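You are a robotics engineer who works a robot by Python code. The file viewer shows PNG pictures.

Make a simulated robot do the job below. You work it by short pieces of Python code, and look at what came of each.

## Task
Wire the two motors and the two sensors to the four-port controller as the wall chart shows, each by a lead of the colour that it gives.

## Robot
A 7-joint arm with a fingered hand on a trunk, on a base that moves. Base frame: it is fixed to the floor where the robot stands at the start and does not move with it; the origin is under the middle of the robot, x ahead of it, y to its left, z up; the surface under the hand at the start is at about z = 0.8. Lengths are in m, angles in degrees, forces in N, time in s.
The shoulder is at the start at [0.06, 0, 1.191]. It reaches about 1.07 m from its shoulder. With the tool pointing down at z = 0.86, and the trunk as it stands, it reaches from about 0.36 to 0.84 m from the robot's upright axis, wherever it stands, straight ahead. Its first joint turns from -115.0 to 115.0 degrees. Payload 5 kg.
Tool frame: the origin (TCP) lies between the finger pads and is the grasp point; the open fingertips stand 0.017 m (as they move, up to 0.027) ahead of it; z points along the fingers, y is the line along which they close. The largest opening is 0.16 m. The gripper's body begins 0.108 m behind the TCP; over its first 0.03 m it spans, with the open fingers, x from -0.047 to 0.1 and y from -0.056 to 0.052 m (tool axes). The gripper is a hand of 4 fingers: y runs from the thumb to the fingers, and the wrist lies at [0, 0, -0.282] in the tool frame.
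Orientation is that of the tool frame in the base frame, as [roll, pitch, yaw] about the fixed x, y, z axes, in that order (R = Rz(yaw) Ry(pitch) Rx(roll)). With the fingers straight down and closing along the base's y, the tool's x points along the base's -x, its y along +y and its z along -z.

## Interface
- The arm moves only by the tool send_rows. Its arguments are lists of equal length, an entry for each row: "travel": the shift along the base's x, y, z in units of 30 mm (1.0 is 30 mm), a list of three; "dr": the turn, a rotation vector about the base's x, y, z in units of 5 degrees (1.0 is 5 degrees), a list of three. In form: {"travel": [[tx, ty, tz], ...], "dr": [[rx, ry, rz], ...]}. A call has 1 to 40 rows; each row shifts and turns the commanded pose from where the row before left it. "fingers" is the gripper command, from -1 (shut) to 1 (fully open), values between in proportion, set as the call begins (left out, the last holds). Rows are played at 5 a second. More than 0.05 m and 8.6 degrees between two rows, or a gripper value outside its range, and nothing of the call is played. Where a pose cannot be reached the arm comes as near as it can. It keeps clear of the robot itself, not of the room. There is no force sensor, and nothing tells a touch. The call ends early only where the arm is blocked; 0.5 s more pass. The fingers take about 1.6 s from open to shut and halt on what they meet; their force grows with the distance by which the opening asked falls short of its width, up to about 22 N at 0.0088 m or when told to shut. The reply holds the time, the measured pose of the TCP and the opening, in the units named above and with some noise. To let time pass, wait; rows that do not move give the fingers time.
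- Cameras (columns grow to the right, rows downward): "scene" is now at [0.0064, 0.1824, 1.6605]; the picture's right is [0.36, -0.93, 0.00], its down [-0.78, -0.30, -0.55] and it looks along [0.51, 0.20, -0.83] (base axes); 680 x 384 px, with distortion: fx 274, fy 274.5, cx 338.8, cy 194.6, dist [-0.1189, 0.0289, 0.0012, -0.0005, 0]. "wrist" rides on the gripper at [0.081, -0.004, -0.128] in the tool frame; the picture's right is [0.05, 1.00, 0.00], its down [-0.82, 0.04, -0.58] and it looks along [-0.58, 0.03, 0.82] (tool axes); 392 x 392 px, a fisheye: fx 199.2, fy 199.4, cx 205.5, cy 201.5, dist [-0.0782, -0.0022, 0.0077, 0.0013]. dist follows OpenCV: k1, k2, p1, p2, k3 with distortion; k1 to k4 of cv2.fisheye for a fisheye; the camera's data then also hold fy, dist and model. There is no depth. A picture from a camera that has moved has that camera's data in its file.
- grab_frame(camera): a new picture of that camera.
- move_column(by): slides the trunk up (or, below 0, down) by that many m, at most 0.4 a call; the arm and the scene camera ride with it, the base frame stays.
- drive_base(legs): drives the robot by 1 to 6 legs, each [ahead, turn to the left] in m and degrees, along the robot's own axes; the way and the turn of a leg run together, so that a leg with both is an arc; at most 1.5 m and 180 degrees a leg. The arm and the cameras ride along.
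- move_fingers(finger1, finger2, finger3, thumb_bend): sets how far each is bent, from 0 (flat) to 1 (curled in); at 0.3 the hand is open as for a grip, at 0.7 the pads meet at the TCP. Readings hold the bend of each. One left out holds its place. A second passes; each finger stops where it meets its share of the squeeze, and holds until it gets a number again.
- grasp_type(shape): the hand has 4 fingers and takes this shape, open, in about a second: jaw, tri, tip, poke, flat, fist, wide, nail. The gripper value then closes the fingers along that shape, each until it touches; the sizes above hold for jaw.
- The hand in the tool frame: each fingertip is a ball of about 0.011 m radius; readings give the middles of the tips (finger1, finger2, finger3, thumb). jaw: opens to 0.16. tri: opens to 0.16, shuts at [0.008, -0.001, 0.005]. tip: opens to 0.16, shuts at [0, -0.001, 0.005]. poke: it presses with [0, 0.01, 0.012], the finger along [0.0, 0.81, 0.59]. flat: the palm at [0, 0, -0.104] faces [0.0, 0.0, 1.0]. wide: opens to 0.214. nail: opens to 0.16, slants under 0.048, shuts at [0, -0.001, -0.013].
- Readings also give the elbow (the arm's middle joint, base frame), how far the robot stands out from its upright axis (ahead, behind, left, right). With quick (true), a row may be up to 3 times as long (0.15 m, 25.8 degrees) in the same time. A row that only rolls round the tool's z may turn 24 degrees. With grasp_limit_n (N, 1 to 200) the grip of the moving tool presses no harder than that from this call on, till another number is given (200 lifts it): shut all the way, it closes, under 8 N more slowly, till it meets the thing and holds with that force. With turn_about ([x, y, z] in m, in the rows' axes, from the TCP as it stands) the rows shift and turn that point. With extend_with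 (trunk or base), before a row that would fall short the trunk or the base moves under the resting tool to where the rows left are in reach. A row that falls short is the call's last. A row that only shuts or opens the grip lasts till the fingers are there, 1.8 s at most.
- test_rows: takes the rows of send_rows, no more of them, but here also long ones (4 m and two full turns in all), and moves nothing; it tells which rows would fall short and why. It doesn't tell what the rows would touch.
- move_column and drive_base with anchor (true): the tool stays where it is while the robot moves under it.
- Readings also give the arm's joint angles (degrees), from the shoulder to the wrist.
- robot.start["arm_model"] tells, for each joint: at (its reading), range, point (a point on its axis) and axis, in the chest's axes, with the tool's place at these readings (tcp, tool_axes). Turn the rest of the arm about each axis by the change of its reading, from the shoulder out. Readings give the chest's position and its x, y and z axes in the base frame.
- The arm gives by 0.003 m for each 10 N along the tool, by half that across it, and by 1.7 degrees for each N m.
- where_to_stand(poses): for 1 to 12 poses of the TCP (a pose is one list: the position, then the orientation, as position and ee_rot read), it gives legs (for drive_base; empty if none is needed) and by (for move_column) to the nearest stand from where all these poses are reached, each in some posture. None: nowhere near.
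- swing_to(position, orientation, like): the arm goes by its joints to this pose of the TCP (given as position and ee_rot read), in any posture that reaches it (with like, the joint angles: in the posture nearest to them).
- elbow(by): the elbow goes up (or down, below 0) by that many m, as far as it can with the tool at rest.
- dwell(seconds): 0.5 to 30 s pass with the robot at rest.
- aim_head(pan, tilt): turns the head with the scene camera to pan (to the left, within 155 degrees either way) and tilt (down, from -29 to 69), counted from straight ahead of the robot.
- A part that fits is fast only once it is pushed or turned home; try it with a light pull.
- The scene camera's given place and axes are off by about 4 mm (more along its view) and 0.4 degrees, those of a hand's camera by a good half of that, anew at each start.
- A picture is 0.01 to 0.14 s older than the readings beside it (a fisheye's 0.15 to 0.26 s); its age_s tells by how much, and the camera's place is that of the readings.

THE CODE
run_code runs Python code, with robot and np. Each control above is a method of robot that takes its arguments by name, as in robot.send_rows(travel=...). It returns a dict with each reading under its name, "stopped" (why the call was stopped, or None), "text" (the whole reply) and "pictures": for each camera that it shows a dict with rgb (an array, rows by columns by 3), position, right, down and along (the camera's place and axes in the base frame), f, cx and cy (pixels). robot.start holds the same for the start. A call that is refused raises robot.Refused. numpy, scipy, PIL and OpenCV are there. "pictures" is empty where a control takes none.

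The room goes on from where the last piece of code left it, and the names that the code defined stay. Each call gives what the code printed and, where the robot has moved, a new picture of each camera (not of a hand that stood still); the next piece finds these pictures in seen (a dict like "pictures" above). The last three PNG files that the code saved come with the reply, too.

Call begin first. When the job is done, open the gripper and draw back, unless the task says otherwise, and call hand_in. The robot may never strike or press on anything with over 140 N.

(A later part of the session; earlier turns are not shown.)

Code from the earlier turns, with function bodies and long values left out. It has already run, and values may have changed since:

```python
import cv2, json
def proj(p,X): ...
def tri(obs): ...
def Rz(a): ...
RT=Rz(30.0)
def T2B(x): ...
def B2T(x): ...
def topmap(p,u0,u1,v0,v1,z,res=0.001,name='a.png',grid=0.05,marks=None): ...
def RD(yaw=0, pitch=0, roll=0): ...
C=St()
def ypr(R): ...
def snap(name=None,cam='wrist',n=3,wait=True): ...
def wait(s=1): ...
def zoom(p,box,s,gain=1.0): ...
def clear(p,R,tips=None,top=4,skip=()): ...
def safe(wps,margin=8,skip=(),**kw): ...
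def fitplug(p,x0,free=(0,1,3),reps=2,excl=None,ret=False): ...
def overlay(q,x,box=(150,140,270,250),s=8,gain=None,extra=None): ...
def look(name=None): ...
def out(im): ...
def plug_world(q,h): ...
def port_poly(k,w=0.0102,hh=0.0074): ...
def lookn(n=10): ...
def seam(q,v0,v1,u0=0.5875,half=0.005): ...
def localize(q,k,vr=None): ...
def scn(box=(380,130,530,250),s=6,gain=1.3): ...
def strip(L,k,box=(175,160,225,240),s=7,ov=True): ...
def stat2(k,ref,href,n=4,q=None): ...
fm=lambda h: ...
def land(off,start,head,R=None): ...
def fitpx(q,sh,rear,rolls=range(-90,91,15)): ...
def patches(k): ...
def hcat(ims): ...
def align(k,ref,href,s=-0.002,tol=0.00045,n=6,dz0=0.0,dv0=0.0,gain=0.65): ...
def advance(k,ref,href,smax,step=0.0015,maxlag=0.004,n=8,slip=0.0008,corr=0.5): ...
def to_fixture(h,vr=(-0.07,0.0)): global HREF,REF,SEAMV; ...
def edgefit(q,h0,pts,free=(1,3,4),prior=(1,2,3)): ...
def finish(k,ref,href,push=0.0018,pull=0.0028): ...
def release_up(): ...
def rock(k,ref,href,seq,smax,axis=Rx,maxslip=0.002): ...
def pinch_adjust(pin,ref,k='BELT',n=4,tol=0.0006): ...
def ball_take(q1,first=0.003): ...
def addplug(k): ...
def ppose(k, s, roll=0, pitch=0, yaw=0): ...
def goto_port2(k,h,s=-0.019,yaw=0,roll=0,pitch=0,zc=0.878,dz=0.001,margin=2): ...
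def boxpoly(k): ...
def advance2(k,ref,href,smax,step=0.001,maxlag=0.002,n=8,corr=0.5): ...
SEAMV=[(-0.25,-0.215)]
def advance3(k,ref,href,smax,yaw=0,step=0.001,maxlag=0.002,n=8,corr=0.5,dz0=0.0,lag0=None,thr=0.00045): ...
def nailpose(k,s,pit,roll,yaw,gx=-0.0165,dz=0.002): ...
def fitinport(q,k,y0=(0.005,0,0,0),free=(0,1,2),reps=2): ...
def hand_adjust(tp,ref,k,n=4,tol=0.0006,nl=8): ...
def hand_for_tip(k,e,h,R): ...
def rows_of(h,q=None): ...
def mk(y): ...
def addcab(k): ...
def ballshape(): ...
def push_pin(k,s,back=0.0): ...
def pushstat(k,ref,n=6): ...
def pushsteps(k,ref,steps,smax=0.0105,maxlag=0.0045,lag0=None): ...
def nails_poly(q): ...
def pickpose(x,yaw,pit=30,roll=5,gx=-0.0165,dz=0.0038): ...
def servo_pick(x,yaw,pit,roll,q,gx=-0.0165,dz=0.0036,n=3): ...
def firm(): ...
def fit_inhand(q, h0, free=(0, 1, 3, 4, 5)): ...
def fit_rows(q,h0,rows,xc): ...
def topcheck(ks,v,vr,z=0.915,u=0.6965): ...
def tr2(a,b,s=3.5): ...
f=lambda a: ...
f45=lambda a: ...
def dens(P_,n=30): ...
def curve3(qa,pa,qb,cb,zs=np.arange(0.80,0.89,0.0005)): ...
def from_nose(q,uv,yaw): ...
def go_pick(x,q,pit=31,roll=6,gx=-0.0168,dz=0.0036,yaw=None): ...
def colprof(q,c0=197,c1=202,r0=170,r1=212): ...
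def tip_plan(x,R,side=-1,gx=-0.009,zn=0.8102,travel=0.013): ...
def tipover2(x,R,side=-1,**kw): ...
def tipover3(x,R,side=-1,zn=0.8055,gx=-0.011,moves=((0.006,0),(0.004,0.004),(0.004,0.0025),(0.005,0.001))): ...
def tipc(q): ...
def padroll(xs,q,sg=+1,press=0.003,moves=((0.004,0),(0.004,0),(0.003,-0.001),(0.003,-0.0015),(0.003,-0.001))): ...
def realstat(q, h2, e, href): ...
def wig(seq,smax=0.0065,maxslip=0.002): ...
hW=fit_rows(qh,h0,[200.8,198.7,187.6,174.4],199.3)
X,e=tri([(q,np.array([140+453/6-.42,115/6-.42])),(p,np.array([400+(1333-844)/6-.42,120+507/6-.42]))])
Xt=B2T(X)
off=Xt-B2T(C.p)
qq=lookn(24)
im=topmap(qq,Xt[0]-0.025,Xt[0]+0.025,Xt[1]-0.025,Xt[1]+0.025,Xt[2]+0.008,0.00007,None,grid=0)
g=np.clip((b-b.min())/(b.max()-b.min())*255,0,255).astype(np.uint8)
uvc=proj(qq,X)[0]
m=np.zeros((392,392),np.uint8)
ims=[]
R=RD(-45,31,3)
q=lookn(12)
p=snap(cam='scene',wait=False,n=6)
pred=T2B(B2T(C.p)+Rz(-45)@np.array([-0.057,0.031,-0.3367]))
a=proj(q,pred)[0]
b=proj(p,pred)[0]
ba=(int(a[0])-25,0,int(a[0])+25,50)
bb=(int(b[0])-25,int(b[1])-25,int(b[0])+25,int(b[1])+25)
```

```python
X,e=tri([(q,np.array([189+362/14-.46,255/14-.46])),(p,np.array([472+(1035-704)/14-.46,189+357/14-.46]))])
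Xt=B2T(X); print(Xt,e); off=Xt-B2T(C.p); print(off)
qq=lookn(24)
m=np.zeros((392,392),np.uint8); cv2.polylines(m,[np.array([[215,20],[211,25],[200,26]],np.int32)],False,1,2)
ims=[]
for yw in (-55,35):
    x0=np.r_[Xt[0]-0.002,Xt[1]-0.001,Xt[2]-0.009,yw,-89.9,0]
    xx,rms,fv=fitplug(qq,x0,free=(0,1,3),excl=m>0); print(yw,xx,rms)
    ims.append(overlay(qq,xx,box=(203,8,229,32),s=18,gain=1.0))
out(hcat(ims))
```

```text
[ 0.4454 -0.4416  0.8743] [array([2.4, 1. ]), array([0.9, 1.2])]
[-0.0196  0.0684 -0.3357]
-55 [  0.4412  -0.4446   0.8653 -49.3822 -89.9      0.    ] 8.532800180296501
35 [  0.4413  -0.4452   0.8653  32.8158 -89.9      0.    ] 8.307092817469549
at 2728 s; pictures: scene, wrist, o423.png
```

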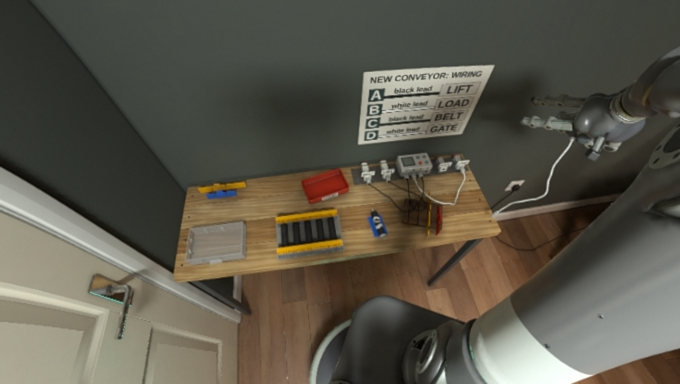

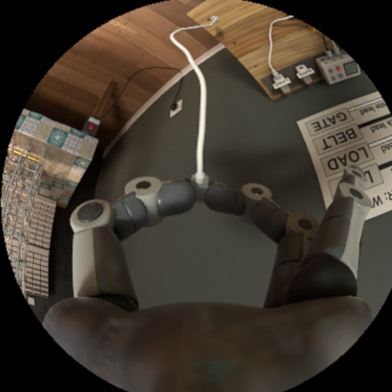

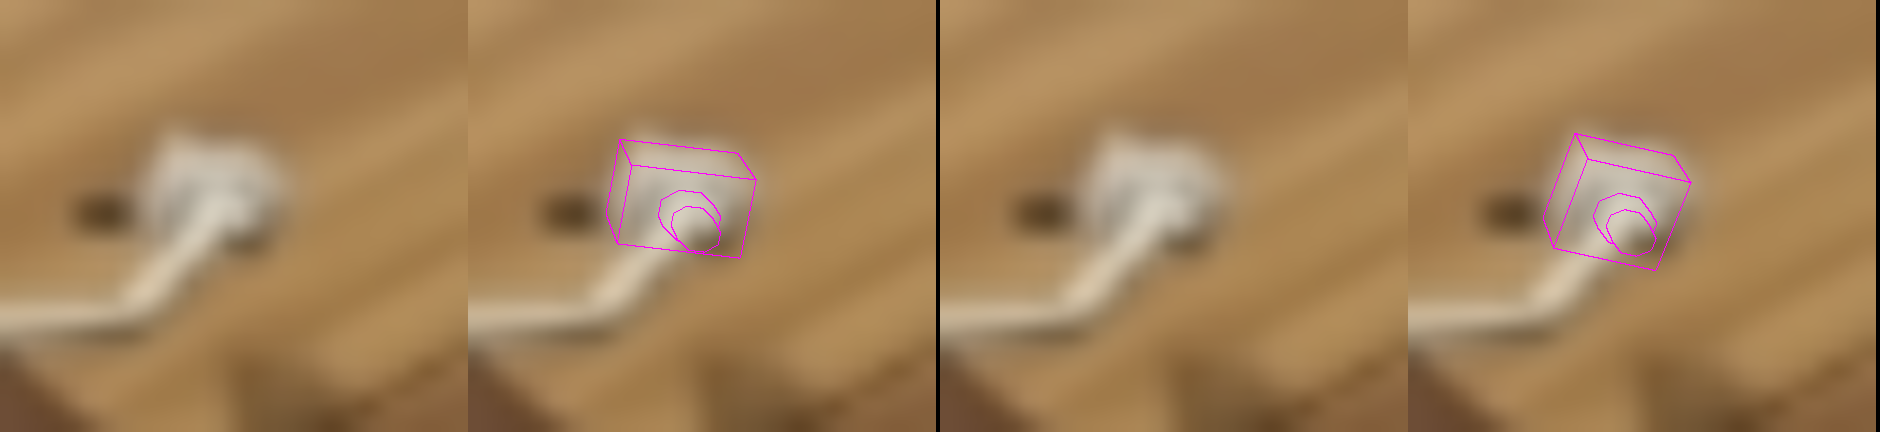

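```python
land(off,[0.436,-0.452],36)
wait(1)
q=lookn(16); p=snap(cam='scene',wait=False,n=6)
a=proj(q,T2B(np.array([0.45,-0.44,0.806])))[0].astype(int); print(a)
out(hcat([zoom(q,(a[0]-40,max(0,a[1]-30),a[0]+40,a[1]+40),11,1.1),zoom(p,(430,130,590,260),6,1.2)]))
```

```text
clear [(201.3, 'f3', 'wall'), (237.2, 'f1', 'wall')]
t 2731.3 uvz [ 0.4579 -0.519   1.1582] ypr [-44.9  31.4   3.2] cmd [ 0.4556 -0.5204  1.1584] w 0.13 J [12.3, 14.1, -12.9, 105.9, 11.7, 36.2, -122.9] stop None
w 0.13 bend [0.0, 0.74, 0.01, 0.6] tips [[0.0305, 0.1257, -0.0161], [-0.0001, 0.0121, -0.011], [-0.0308, 0.1256, -0.016], [0.0001, -0.0162, -0.0127]]
clear [(137.2, 'f3', 'wall'), (173.1, 'f1', 'wall')]
t 2737.3 uvz [ 0.5297 -0.4698  1.09  ] ypr [-44.9  31.4   3.2] cmd [ 0.5244 -0.4705  1.0904] w 0.13 J [3.5, 20.1, -12.0, 108.4, 11.4, 24.6, -109.0] stop None
w 0.13 bend [0.0, 0.74, 0.01, 0.6] tips [[0.0305, 0.1257, -0.0161], [-0.0001, 0.0121, -0.011], [-0.0308, 0.1256, -0.016], [0.0001, -0.0162, -0.0127]]
[178  16]
at 2739 s; pictures: scene, wrist, o424.png
```

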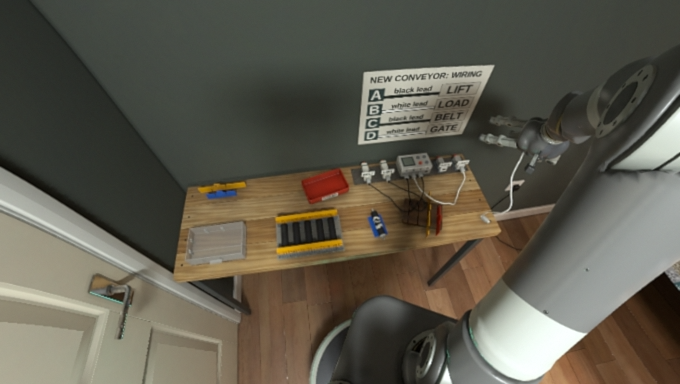

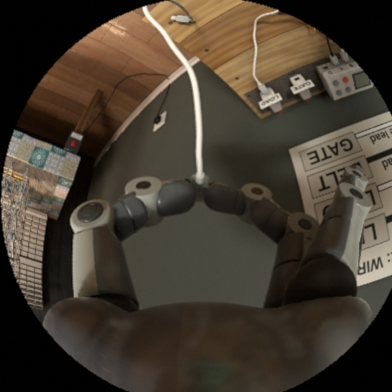

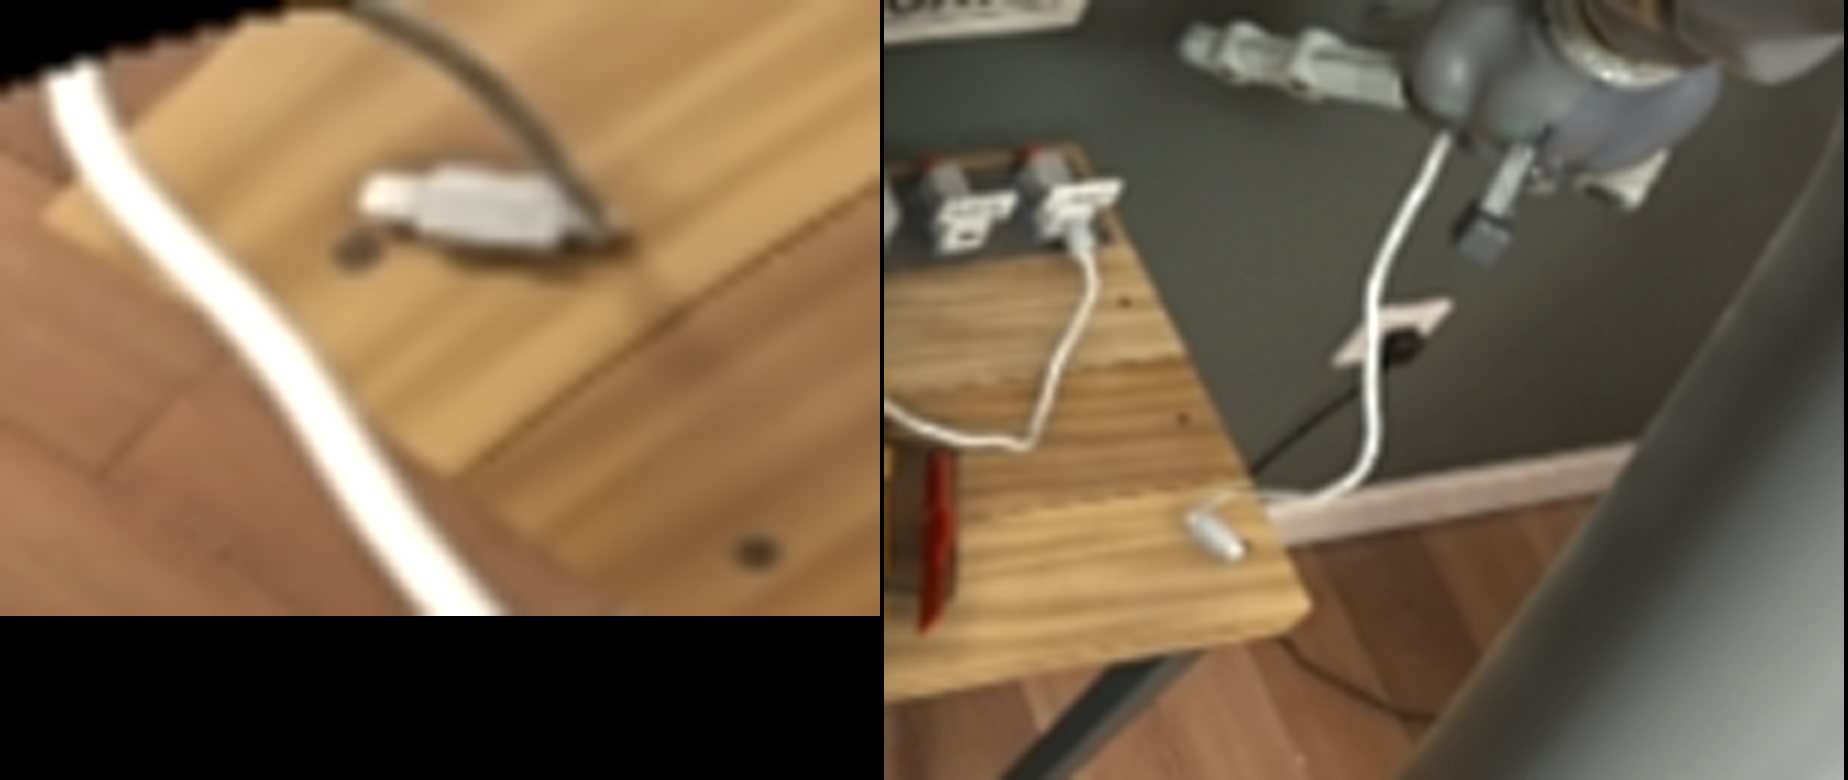

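```python
x=fitpx(q,[138+425/11,205/11],[138+555/11,213/11],rolls=(0,-90))
b=(165,5,200,30)
out(np.vstack([overlay(q,np.r_[x[:2],0.8056,x[3],0,0],box=b,s=20,gain=1),overlay(q,np.r_[x[:2],0.8065,x[3],0,90],box=b,s=20,gain=1)]))
```

```text
10.1 [   0.4482   -0.4457    0.8065 -147.3756    0.      -90.    ]
10.5 [   0.4481   -0.4453    0.8056 -148.5737    0.        0.    ]
at 2739 s; pictures: o425.png
```

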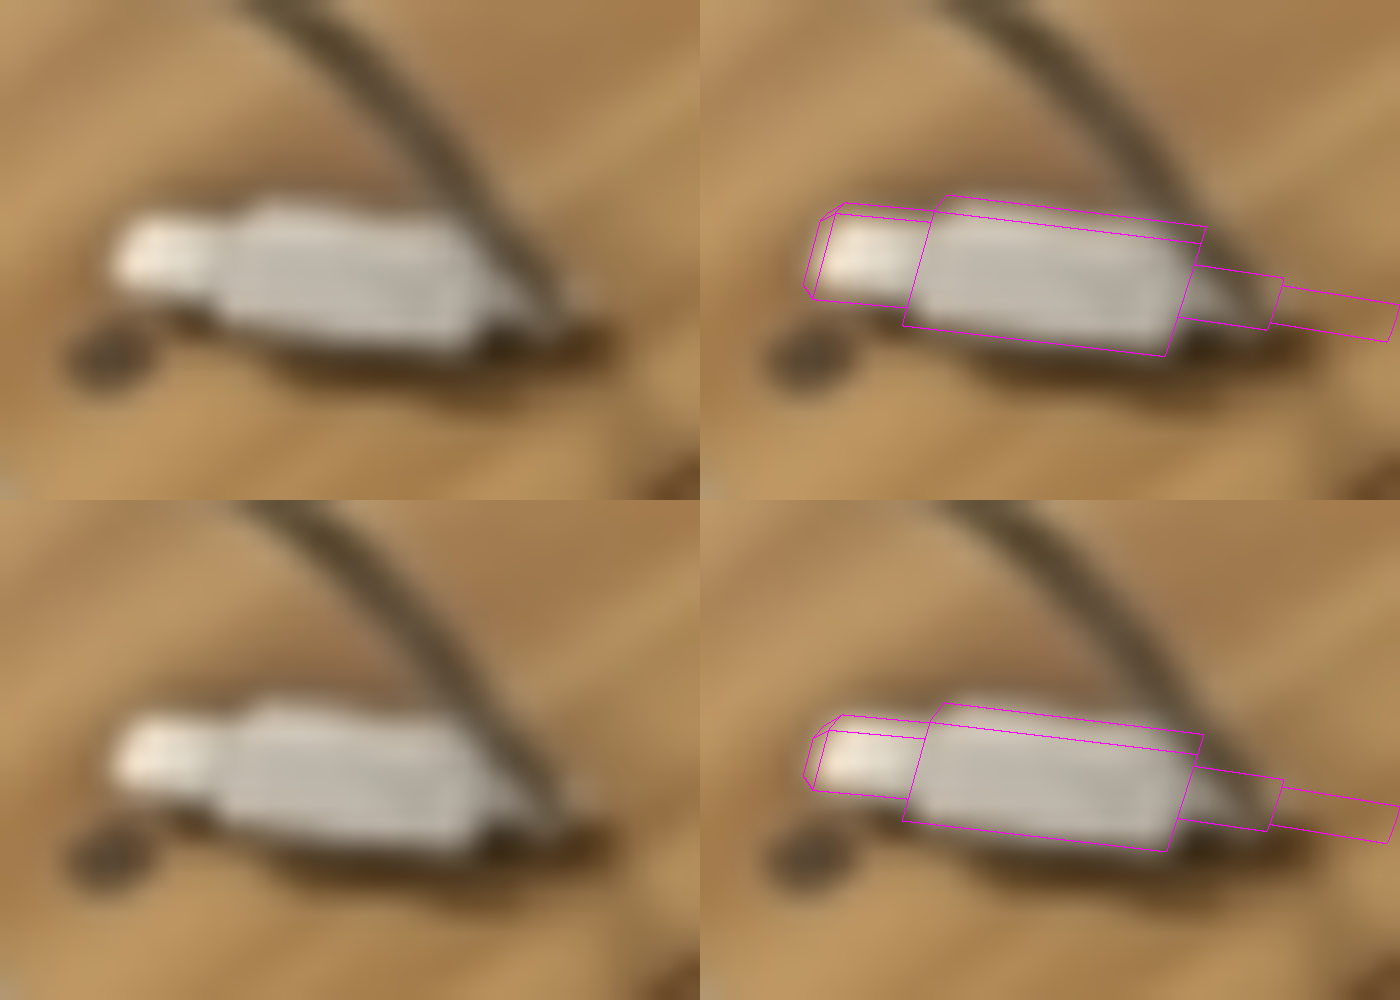

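```python
L=[]
for w,R in (([0.57,-0.42,1.04],RD(-25,31,3)),([0.60,-0.35,0.98],RD(-8,31,3)),([0.62,-0.30,0.92],RD(3,31,4))):
    safe([(w,R,0.005)],margin=10,dstep=3); wait(0.5); L.append(scn((400,140,540,260),4,1.2))
out(hcat(L))
```

```text
clear [(123.2, 'f3', 'wall'), (170.1, 'f1', 'wall')]
t 2742.7 uvz [ 0.574  -0.4172  1.0407] ypr [-24.5  31.2   3.4] cmd [ 0.57 -0.42  1.04] w 0.13 J [17.2, 25.6, 6.8, 108.3, 22.1, 22.2, -136.1] stop None
w 0.13 bend [0.0, 0.74, 0.01, 0.6] tips [[0.0305, 0.1257, -0.0161], [-0.0001, 0.0121, -0.011], [-0.0308, 0.1256, -0.016], [0.0001, -0.0162, -0.0127]]
clear [(123.3, 'f3', 'wall'), (129.7, 'f2tip', 'GATElab')]
t 2747.8 uvz [ 0.6017 -0.3474  0.9796] ypr [-7.6 31.2  3.3] cmd [ 0.6  -0.35  0.98] w 0.13 J [25.6, 32.9, 21.9, 110.3, 23.1, 17.2, -150.6] stop None
w 0.13 bend [0.0, 0.74, 0.01, 0.6] tips [[0.0305, 0.1257, -0.0161], [-0.0001, 0.0121, -0.011], [-0.0308, 0.1256, -0.016], [0.0001, -0.0162, -0.0127]]
clear [(73.2, 'thtip', 'ctrl'), (73.3, 'thtip', 'GATElab')]
t 2753.6 uvz [ 0.6204 -0.2988  0.9199] ypr [ 3.3 31.   4.2] cmd [ 0.62 -0.3   0.92] w 0.13 J [30.3, 43.2, 31.8, 109.0, 8.6, 13.5, -146.8] stop None
w 0.13 bend [0.0, 0.74, 0.01, 0.6] tips [[0.0305, 0.1257, -0.0161], [-0.0001, 0.0121, -0.011], [-0.0308, 0.1256, -0.016], [0.0001, -0.0162, -0.0127]]
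at 2754 s; pictures: scene, wrist, o426.png
```

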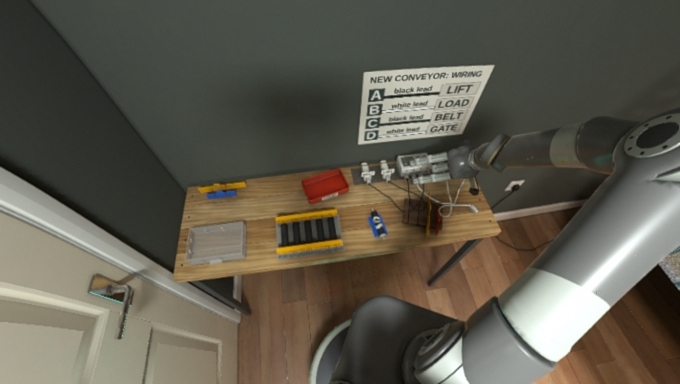

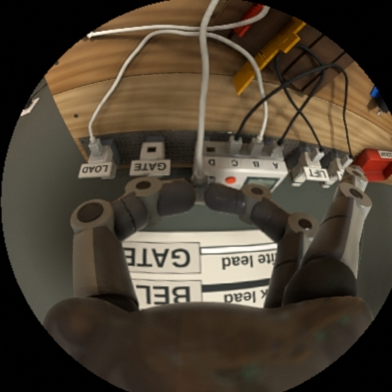

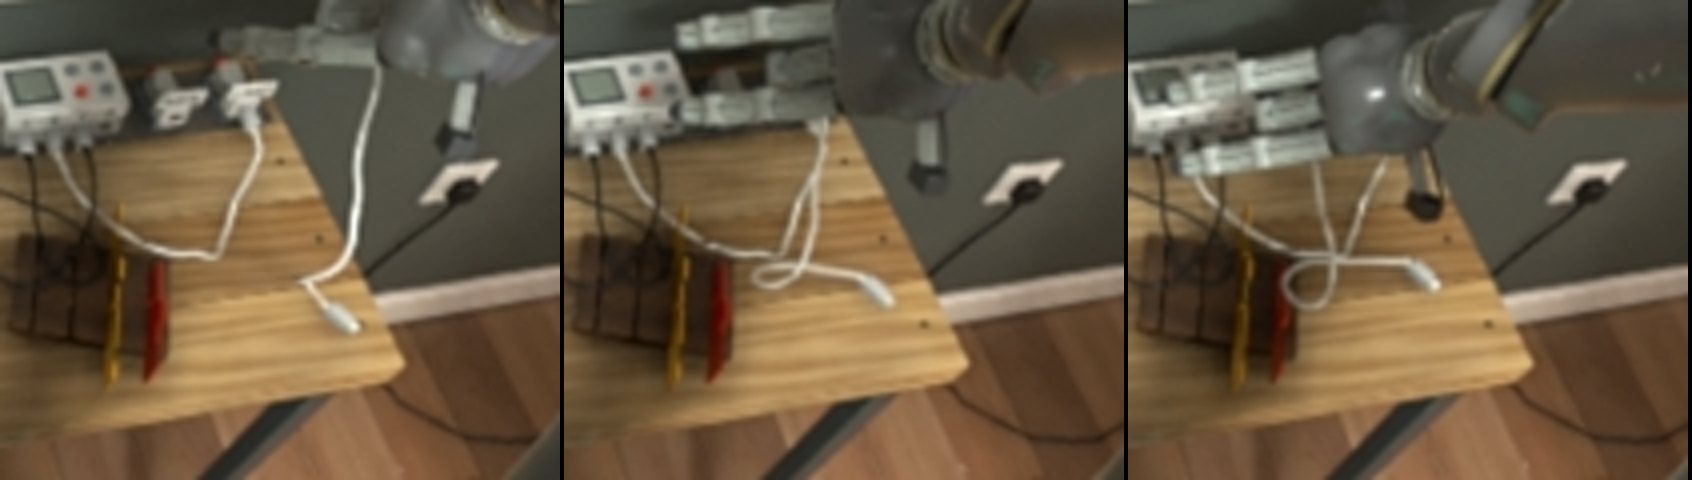

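```python
k='D'
q=lookn(16); print(colprof(q,r0=184))
for ang in [(3,32,3),(3,32,5),(4,32,5),(5,32,5),(5,32,7),(2,32,5)]:
    R=RD(*ang); print(ang,[clear(hand_for_tip(k,[s,0,0],hW,R),R,top=3) for s in (0.003,0.0093)])
R=RD(2.5,32,4); pD=hand_for_tip(k,[-0.018,0,0.0],hW,R)
safe([(pD+[-0.004,0,0.03],R,0.005),(pD,R,0.003)],margin=4); wait(1)
q=lookn(20); print(colprof(q,r0=184)); print(seam(q,-0.36,-0.31),seam(q,-0.35,-0.30))
out(zoom(q,(0,0,392,392),3,1.2))
REF=localize(q,k,vr=(-0.36,-0.31))
out(overlay(REF,plug_world(REF,hW),box=(175,160,225,225),s=13,extra=[port_poly(k)]))
```

```text
184:38 185:32 186:30 187:35 188:43 189:44 190:45 191:45 192:46 193:47 194:49 195:49 196:50 197:53 198:55 199:56 200:60 201:74 202:91 203:99 204:82 205:71 206:69 207:70 208:70 209:70 210:70 211:71
(3, 32, 3) [[(3.6, 'f2', 'plugC'), (4.8, 'f2tip', 'plugC'), (5.0, 'f2', 'cabC')], [(0.8, 'f2', 'plugC'), (1.3, 'f3', 'LIFTlab'), (3.1, 'f2tip', 'plugC')]]
(3, 32, 5) [[(4.2, 'f2', 'plugC'), (5.3, 'f2tip', 'plugC'), (5.9, 'f2', 'cabC')], [(1.6, 'f2', 'plugC'), (3.8, 'f2tip', 'plugC'), (4.3, 'f3', 'LIFTlab')]]
(4, 32, 5) [[(4.6, 'f2', 'plugC'), (5.8, 'f2tip', 'plugC'), (6.2, 'f2', 'cabC')], [(1.9, 'f2', 'plugC'), (4.2, 'f2tip', 'plugC'), (5.6, 'f3', 'LIFTlab')]]
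(5, 32, 5) [[(4.9, 'f2', 'plugC'), (6.3, 'f2tip', 'plugC'), (6.5, 'f2', 'cabC')], [(2.1, 'f2', 'plugC'), (4.7, 'f2tip', 'plugC'), (6.5, 'f2', 'cabC')]]
(5, 32, 7) [[(5.6, 'f2', 'plugC'), (6.8, 'f2tip', 'plugC'), (7.4, 'f2', 'cabC')], [(3.0, 'f2', 'plugC'), (5.3, 'f2tip', 'plugC'), (7.4, 'f2', 'cabC')]]
(2, 32, 5) [[(3.9, 'f2', 'plugC'), (4.8, 'f2tip', 'plugC'), (5.6, 'f2', 'cabC')], [(1.4, 'f2', 'plugC'), (3.3, 'f2tip', 'plugC'), (3.3, 'f3', 'LIFTlab')]]
clear [(6.3, 'f2', 'cabC'), (8.8, 'f2tip', 'cabC')]
t 2759.6 uvz [ 0.6354 -0.2765  0.8387] ypr [ 2.8 31.9  4.1] cmd [ 0.6349 -0.2788  0.8392] w 0.13 J [27.1, 53.7, 30.8, 107.5, 8.7, 2.1, -143.7] stop None
w 0.13 bend [0.0, 0.74, 0.01, 0.6] tips [[0.0305, 0.1257, -0.0161], [-0.0001, 0.0121, -0.011], [-0.0308, 0.1256, -0.016], [0.0001, -0.0162, -0.0127]]
184:46 185:38 186:38 187:44 188:51 189:52 190:53 191:53 192:54 193:55 194:55 195:55 196:55 197:57 198:59 199:60 200:63 201:73 202:83 203:78 204:41 205:15 206:12 207:15 208:23 209:30 210:30 211:26
(0.589300562485396, 3.491049573550854e-05) (0.5892972947707243, 3.6159105726292166e-05)
localize d [-0.8  -0.69 -3.64] seam sd 0.03
at 2761 s; pictures: scene, wrist, o427.png, o428.png
```

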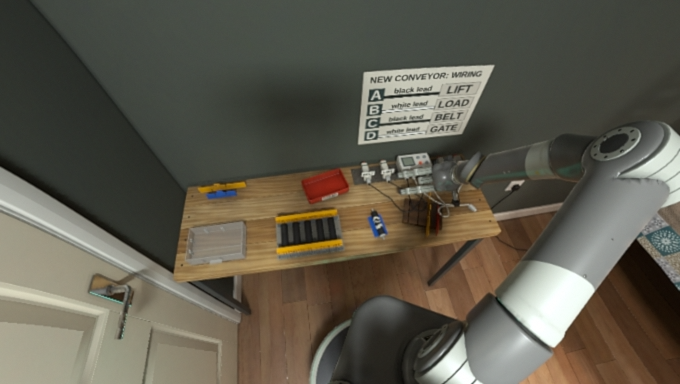

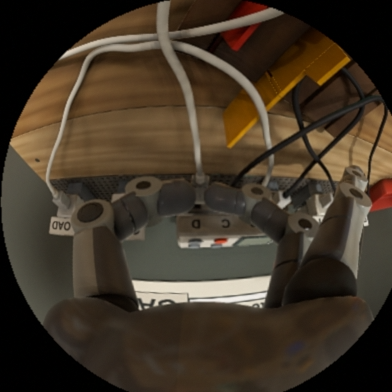

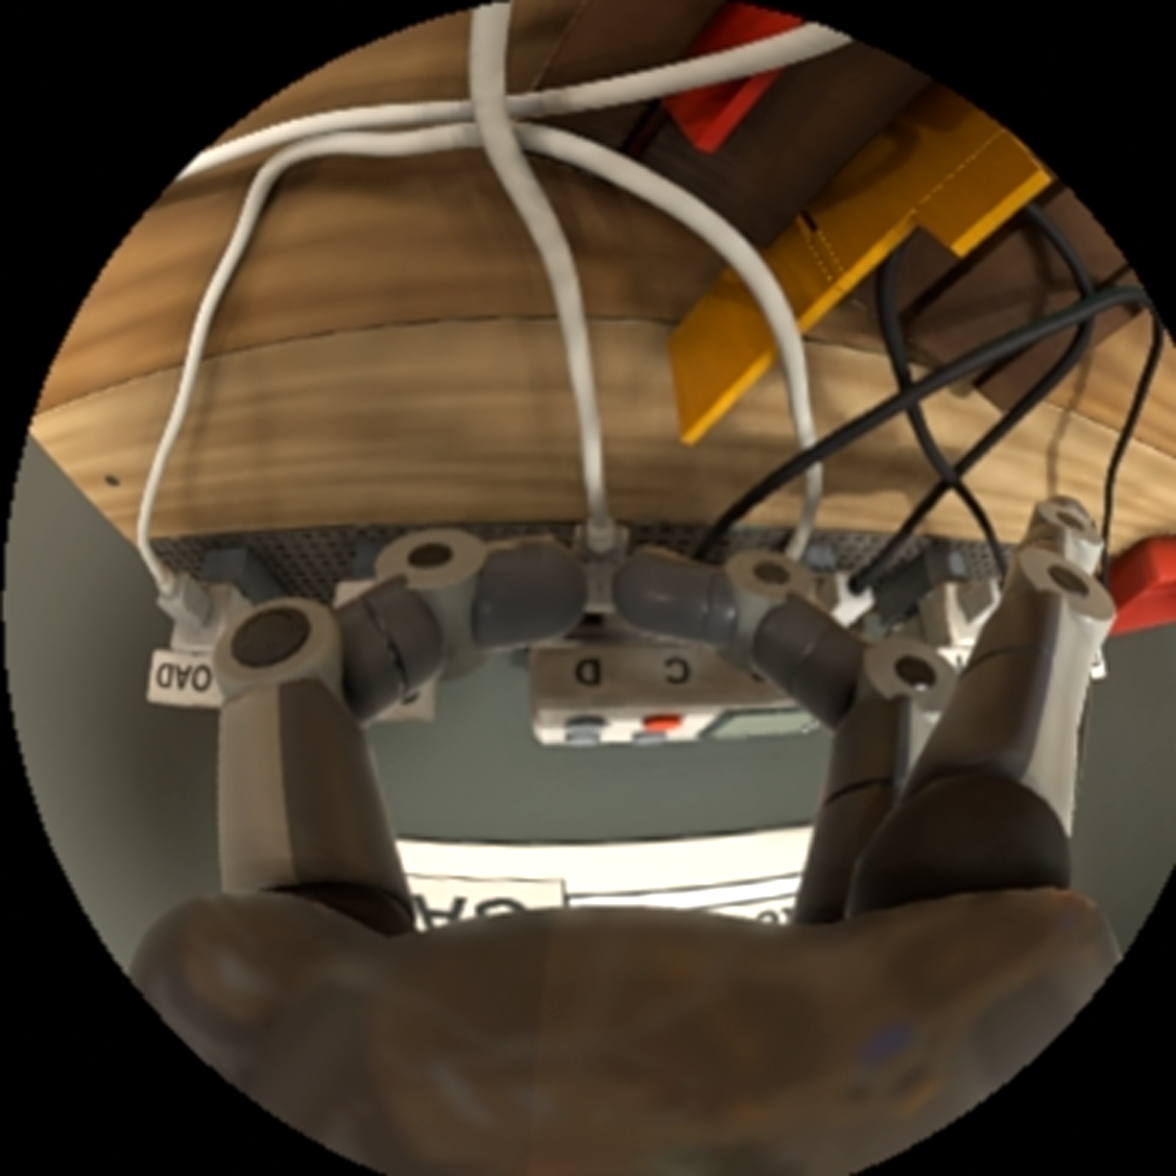

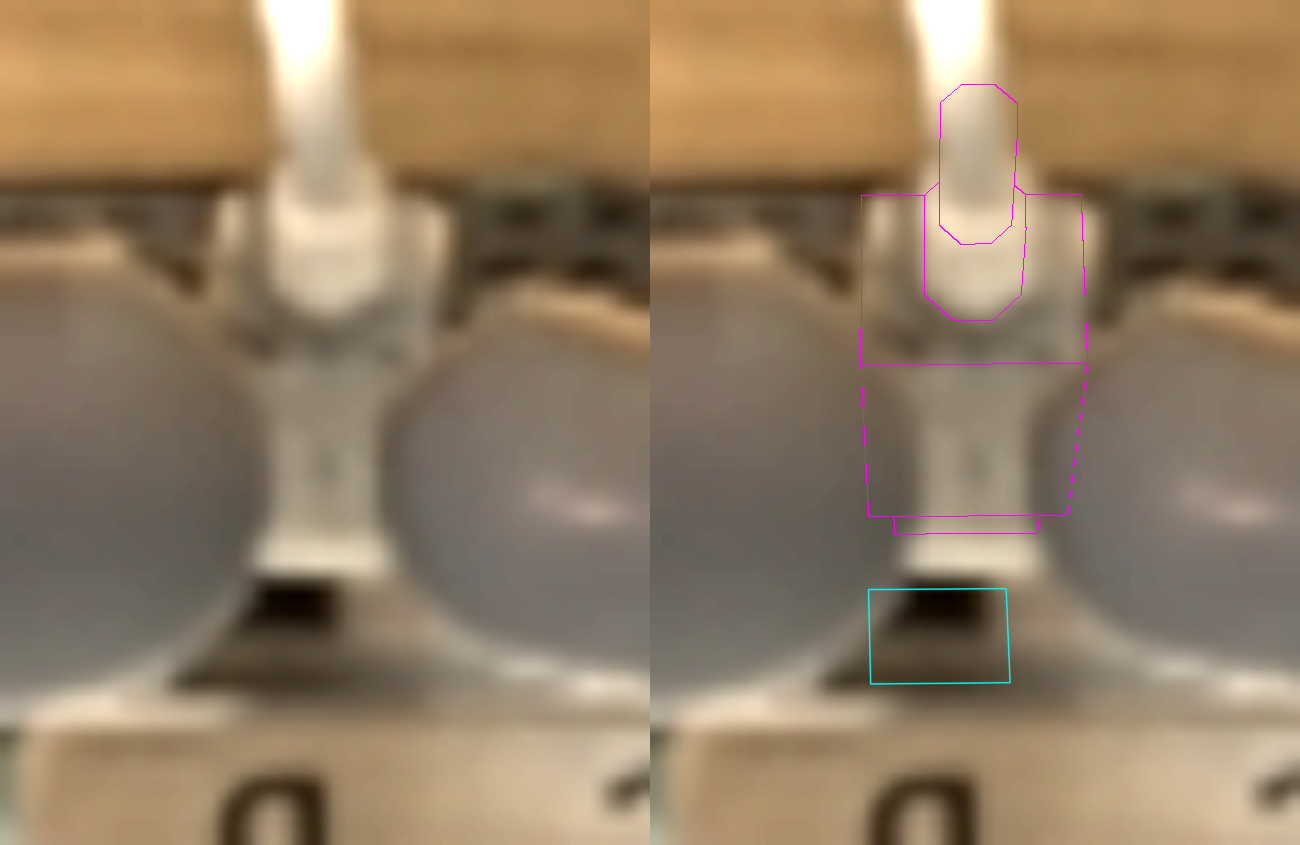

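```python
h0=hW.copy(); h0[5]=-2
hW2=fit_rows(q,h0,[203.7,201.1,187.3,174.7],200.0)
R=RD(2.5,28,3)
pD=hand_for_tip(k,[-0.019,-0.002,-0.001],hW2,R); print(clear(pD,R))
safe([(pD,R,0.002)],margin=2.5); wait(1)
q=lookn(20); print(colprof(q,r0=184))
REF=localize(q,k,vr=(-0.36,-0.31))
out(overlay(REF,plug_world(REF,hW2),box=(175,160,225,225),s=13,extra=[port_poly(k)]))
for ang in [(2.5,28,3),(3,28,5),(4,28,5),(5,28,5),(5,28,7),(4,28,8)]:
    R=RD(*ang); print(ang,[clear(hand_for_tip(k,[s,0,0],hW2,R),R,top=3) for s in (0.003,0.0093)])
```

```text
[ 13.   -0.9  -9.    0.  -26.9  -2. ] [-0.19  0.18 -0.21  0.22 -0.  ]
[(5.6, 'f2', 'cabC'), (9.5, 'f2tip', 'cabC'), (9.8, 'f2', 'cb0'), (11.0, 'f2', 'cb1')]
clear [(5.6, 'f2', 'cabC'), (9.1, 'f2tip', 'cabC')]
t 2761.9 uvz [ 0.6364 -0.2789  0.8375] ypr [ 2.9 28.2  3.4] cmd [ 0.634  -0.2812  0.8368] w 0.13 J [20.8, 51.6, 24.9, 105.2, 8.7, 7.0, -142.1] stop None
w 0.13 bend [0.0, 0.74, 0.01, 0.6] tips [[0.0305, 0.1257, -0.0161], [-0.0001, 0.0121, -0.011], [-0.0308, 0.1256, -0.016], [0.0001, -0.0162, -0.0127]]
184:51 185:43 186:42 187:45 188:51 189:53 190:54 191:54 192:54 193:55 194:55 195:53 196:53 197:55 198:56 199:56 200:59 201:68 202:75 203:72 204:48 205:28 206:15 207:7 208:7 209:8 210:9 211:11
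localize d [-0.83 -0.02  0.47] seam sd 0.13
(2.5, 28, 3) [[(2.3, 'f2', 'plugC'), (3.0, 'f3', 'LIFTlab'), (4.0, 'f2tip', 'plugC')], [(-0.7, 'f3', 'LIFTlab'), (-0.2, 'f2', 'plugC'), (2.7, 'f2tip', 'plugC')]]
(3, 28, 5) [[(3.1, 'f2', 'plugC'), (4.8, 'f2tip', 'plugC'), (5.3, 'f2', 'cabC')], [(0.7, 'f2', 'plugC'), (2.2, 'f3', 'LIFTlab'), (3.5, 'f2tip', 'plugC')]]
(4, 28, 5) [[(3.4, 'f2', 'plugC'), (5.3, 'f2tip', 'plugC'), (5.6, 'f2', 'cabC')], [(1.0, 'f2', 'plugC'), (3.3, 'f3', 'LIFTlab'), (4.0, 'f2tip', 'plugC')]]
(5, 28, 5) [[(3.8, 'f2', 'plugC'), (5.8, 'f2tip', 'plugC'), (5.9, 'f2', 'cabC')], [(1.3, 'f2', 'plugC'), (4.4, 'f2tip', 'plugC'), (4.7, 'f3', 'LIFTlab')]]
(5, 28, 7) [[(4.5, 'f2', 'plugC'), (6.3, 'f2tip', 'plugC'), (6.8, 'f2', 'cabC')], [(2.1, 'f2', 'plugC'), (5.0, 'f2tip', 'plugC'), (6.8, 'f2', 'cabC')]]
(4, 28, 8) [[(4.5, 'f2', 'plugC'), (6.1, 'f2tip', 'plugC'), (6.9, 'f2', 'cabC')], [(2.2, 'f2', 'plugC'), (4.9, 'f2tip', 'plugC'), (6.9, 'f2', 'cabC')]]
at 2763 s; pictures: scene, wrist, o429.png
```

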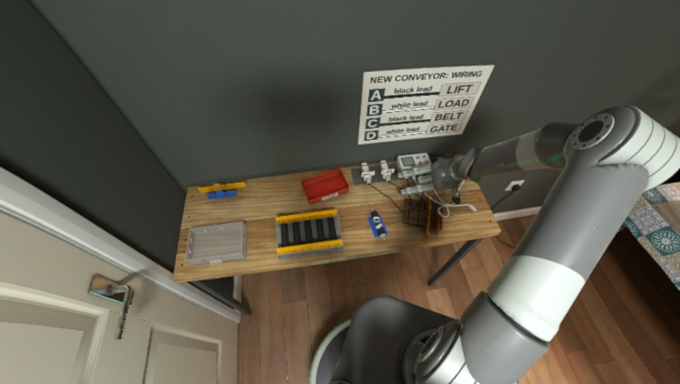

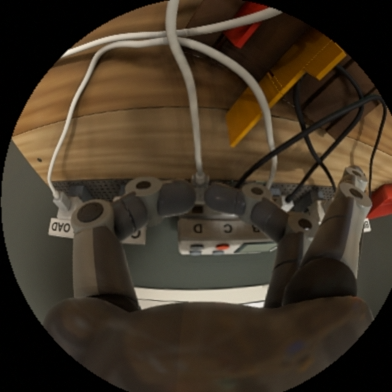

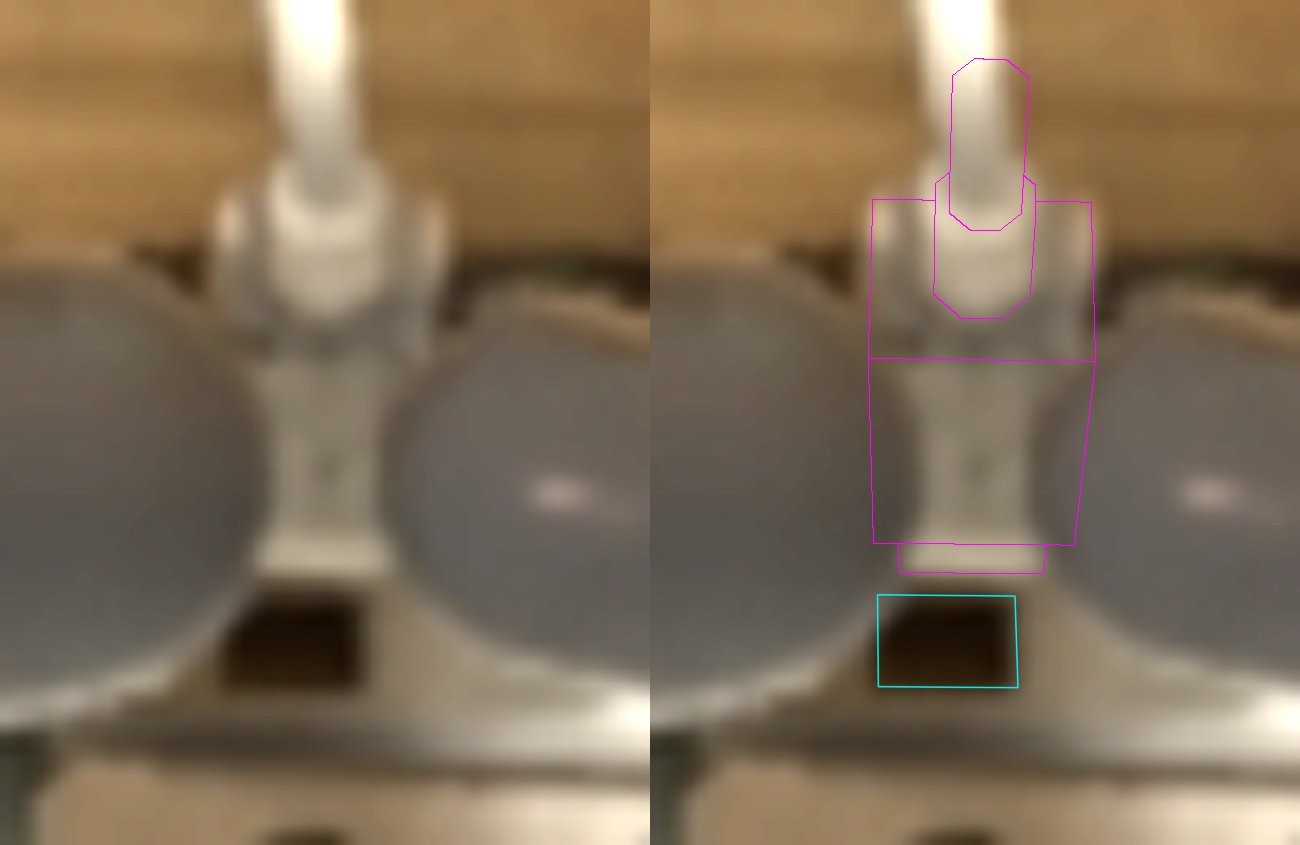

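```python
HREF=(REF,hW2)
L=align(k,REF,HREF,s=-0.0035,tol=0.0004,dz0=-0.0002,n=8)
q,h2,e=L[-1]; print(fm(plug_world(q,h2))); lag0=(q['hand'][0]-B2T(C.p))[0]
out(strip(L,k,box=(183,168,217,218),s=12))
```

```text
s -17.9 dv 0.6 dz 0.4 | h [13.  -0.9] 1.0 | lag [1.1 2.4 1.4] | trk [-0.8  0.   0.4] 0.6 w 0.13
s -11.8 dv 0.2 dz -0.9 | h [12.9 -1. ] 3.5 | lag [1.2 2.5 0.5] | trk [ 0.7 -0.2 -0.5] 5.3 w 0.13
s -0.2 dv 0.8 dz -2.1 | h [13.1 -0.9] 6.3 | lag [ 6.8  3.  -1.2] | trk [ 5.8 -0.2 -0.4] 8.0 w 0.13
s -4.1 dv 0.1 dz -1.2 | h [13.1 -0.9] 5.8 | lag [ 6.1  2.8 -1.5] | trk [ 4.2  0.4 -1.3] 8.1 w 0.13
s -7.0 dv 0.5 dz -0.2 | h [13.1 -0.9] 5.6 | lag [ 3.3  3.2 -1.2] | trk [ 2.6 -0.1  0.1] 8.6 w 0.13
s 0.2 dv 0.5 dz -0.7 | h [13.2 -0.9] 7.1 | lag [ 6.9  3.5 -1.8] | trk [ 5.5 -0.5 -1. ] 7.8 w 0.13
s -9.3 dv -0.7 dz 1.2 | h [13.  -0.9] 5.9 | lag [ 1.3  2.6 -0.1] | trk [ 0.9 -0.5 -0.3] 8.0 w 0.13
s -0.0 dv -0.0 dz -0.1 | h [13.3 -0.9] 7.7 | lag [ 4.5  2.8 -0.6] | trk [ 4.5  0.7 -2.1] 9.0 w 0.13
s -2.1 dv -0.0 dz -0.1 | h [13.2 -0.9] 6.7 | lag [ 6.   2.9 -0.6] | trk [ 4.6  0.5 -1.6] 7.9 w 0.13
[ 666.6 -279.4  835.8    2.6    1.2    1.3]
at 2774 s; pictures: scene, wrist, o430.png
```

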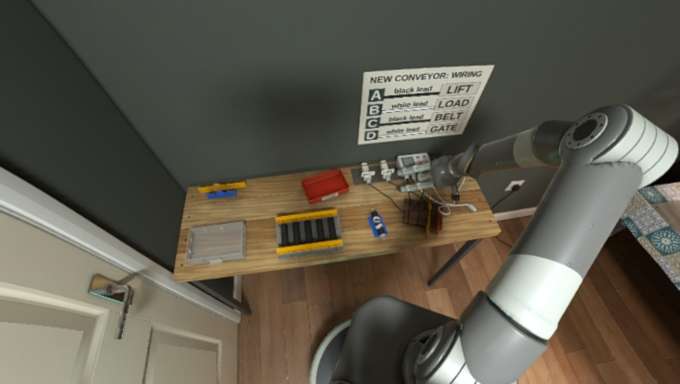

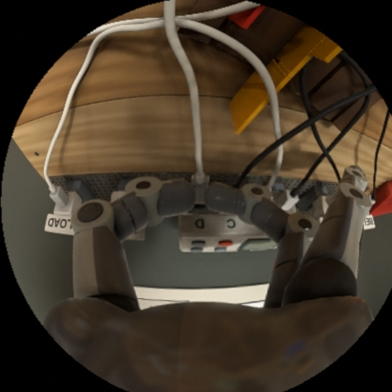

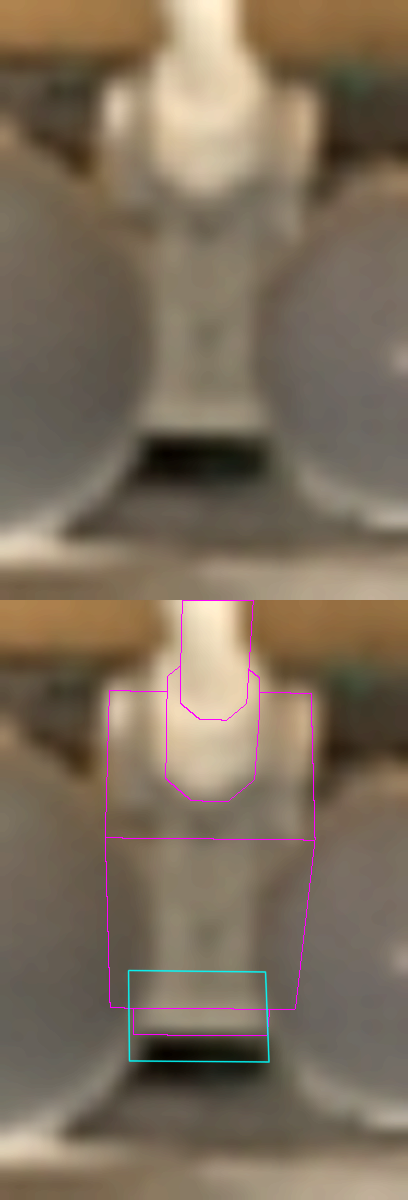

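```python
im=zoom(q,(0,0,392,392),3,1.2).copy()
for X in patches('D'):
    uv=proj(q,T2B(X) if True else X)
    for a in uv[::7]: cv2.circle(im,(int(a[0]*3+1),int(a[1]*3+1)),1,(0,255,0),-1)
out(im)
```

```text
at 2774 s; pictures: o431.png
```

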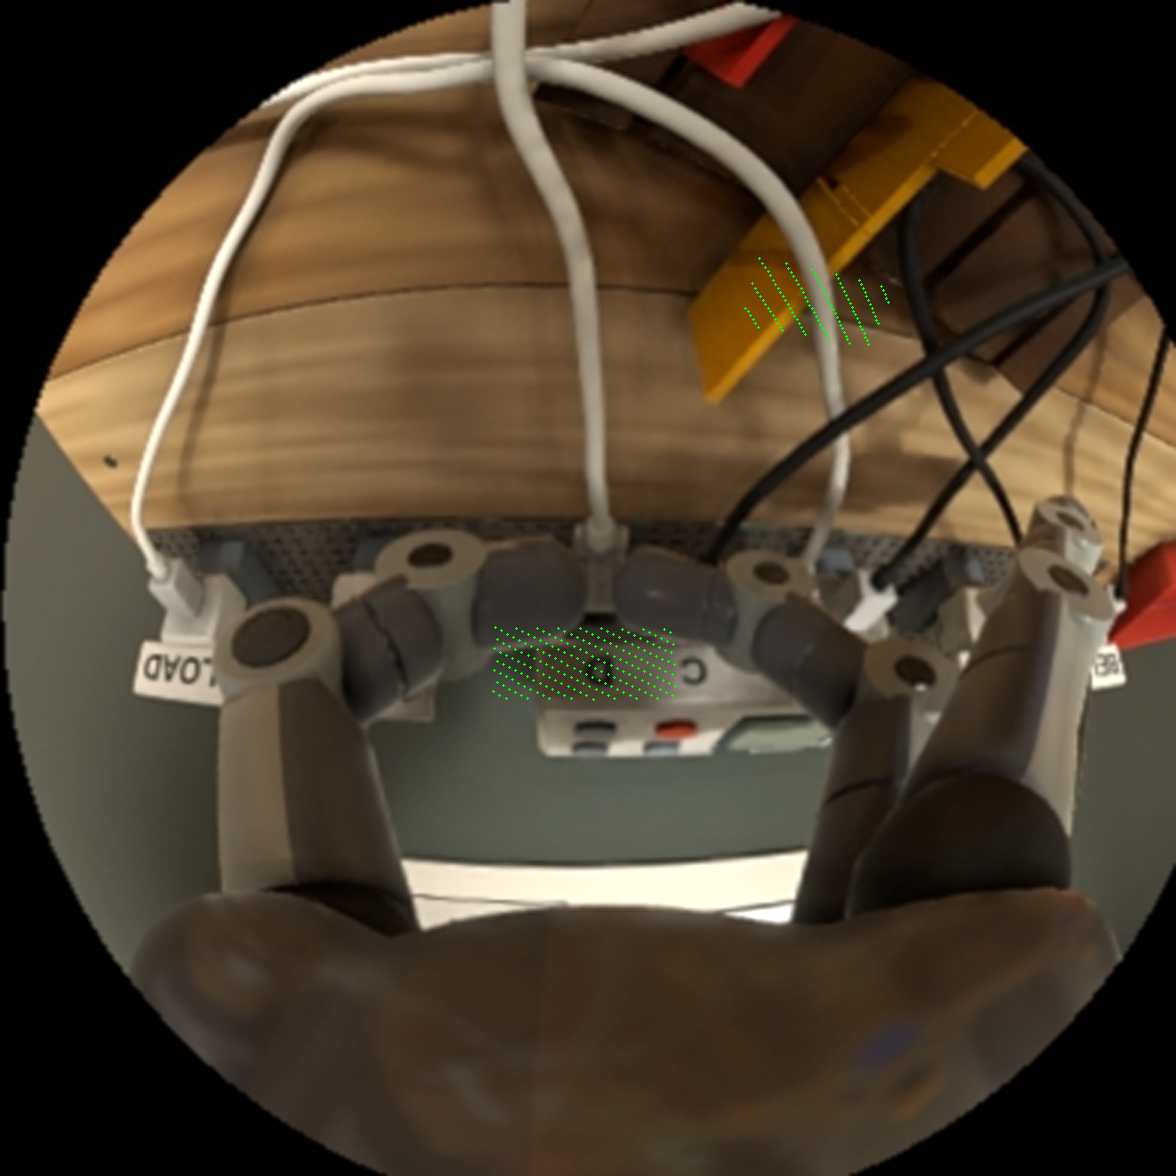

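```python
print(SEAMV,k)
q=look()
```

```text
[(-0.25, -0.215)] D
at 2775 s; pictures: scene, wrist
```

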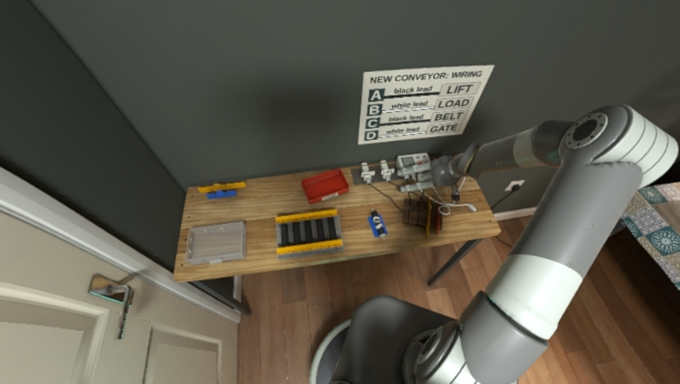

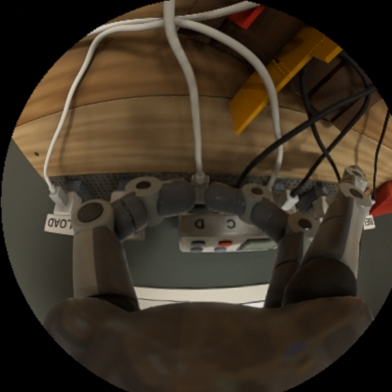

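```python
SEAMV=[(-0.36,-0.31)]
for i in range(2): q,h2,e=stat2(k,REF,HREF)
print(ypr(RT.T@C.R), B2T(C.p), C.last['fingertips'])
```

```text
s -7.7 dv -0.3 dz 1.6 | h [13.1 -0.9] 6.4 | lag [0.4 2.6 1.1] | trk [-1.   0.2  0.2] 6.8 w 0.13
s -7.8 dv -0.3 dz 1.5 | h [13.1 -0.9] 6.4 | lag [0.4 2.6 1.1] | trk [-1.   0.2  0.2] 6.9 w 0.13
[ 2.5 28.   3. ] [ 0.6447 -0.2822  0.8382] [[0.0305, 0.1257, -0.0161], [-0.0001, 0.0121, -0.011], [-0.0308, 0.1256, -0.016], [0.0001, -0.0162, -0.0127]]
at 2776 s; pictures: scene, wrist
```

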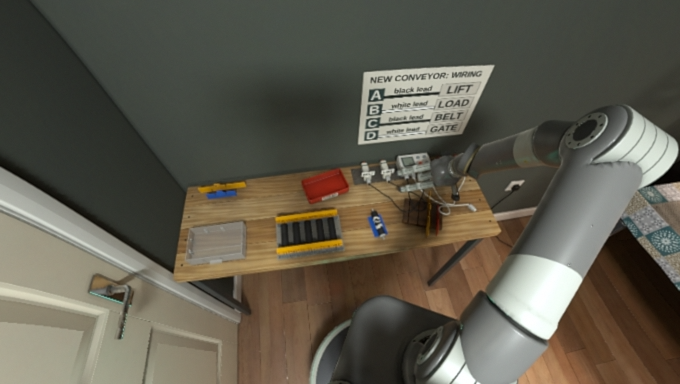

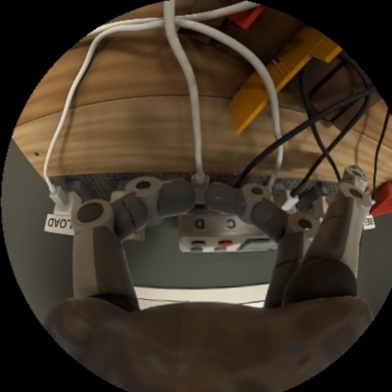

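```python
L=align(k,REF,HREF,s=-0.0035,tol=0.0004,dz0=-0.0002)
out(strip(L,k)); print(clear(L[-1][0]['hand'][0] if False else B2T(L[-1][0]['hand'][0]) if False else B2T(C.p),RT.T@C.R,tips=np.array(C.last['fingertips']),top=6))
```

```text
s -7.7 dv -0.3 dz 1.5 | h [13.1 -0.9] 6.5 | lag [0.4 2.6 1.1] | trk [-1.   0.2  0.1] 6.8 w 0.13
s -3.1 dv -0.1 dz 0.4 | h [13.2 -0.9] 7.1 | lag [0.7 2.6 1. ] | trk [-1.1  0.1  1.6] 6.6 w 0.13
s -3.2 dv -0.0 dz 0.4 | h [13.1 -0.9] 7.2 | lag [0.7 2.6 1.4] | trk [-1.   0.1  1.6] 6.7 w 0.13
s -3.0 dv -0.0 dz -0.6 | h [13.2 -0.9] 7.3 | lag [0.9 2.7 0.8] | trk [-0.6 -0.3  0.2] 6.5 w 0.13
[(4.2, 'f2', 'cabC'), (7.3, 'f2', 'plugC'), (9.5, 'f2tip', 'plugC'), (9.6, 'f2tip', 'cabC'), (10.3, 'f3', 'LIFTlab'), (13.0, 'f3', 'ctrl')]
at 2780 s; pictures: scene, wrist, o432.png
```

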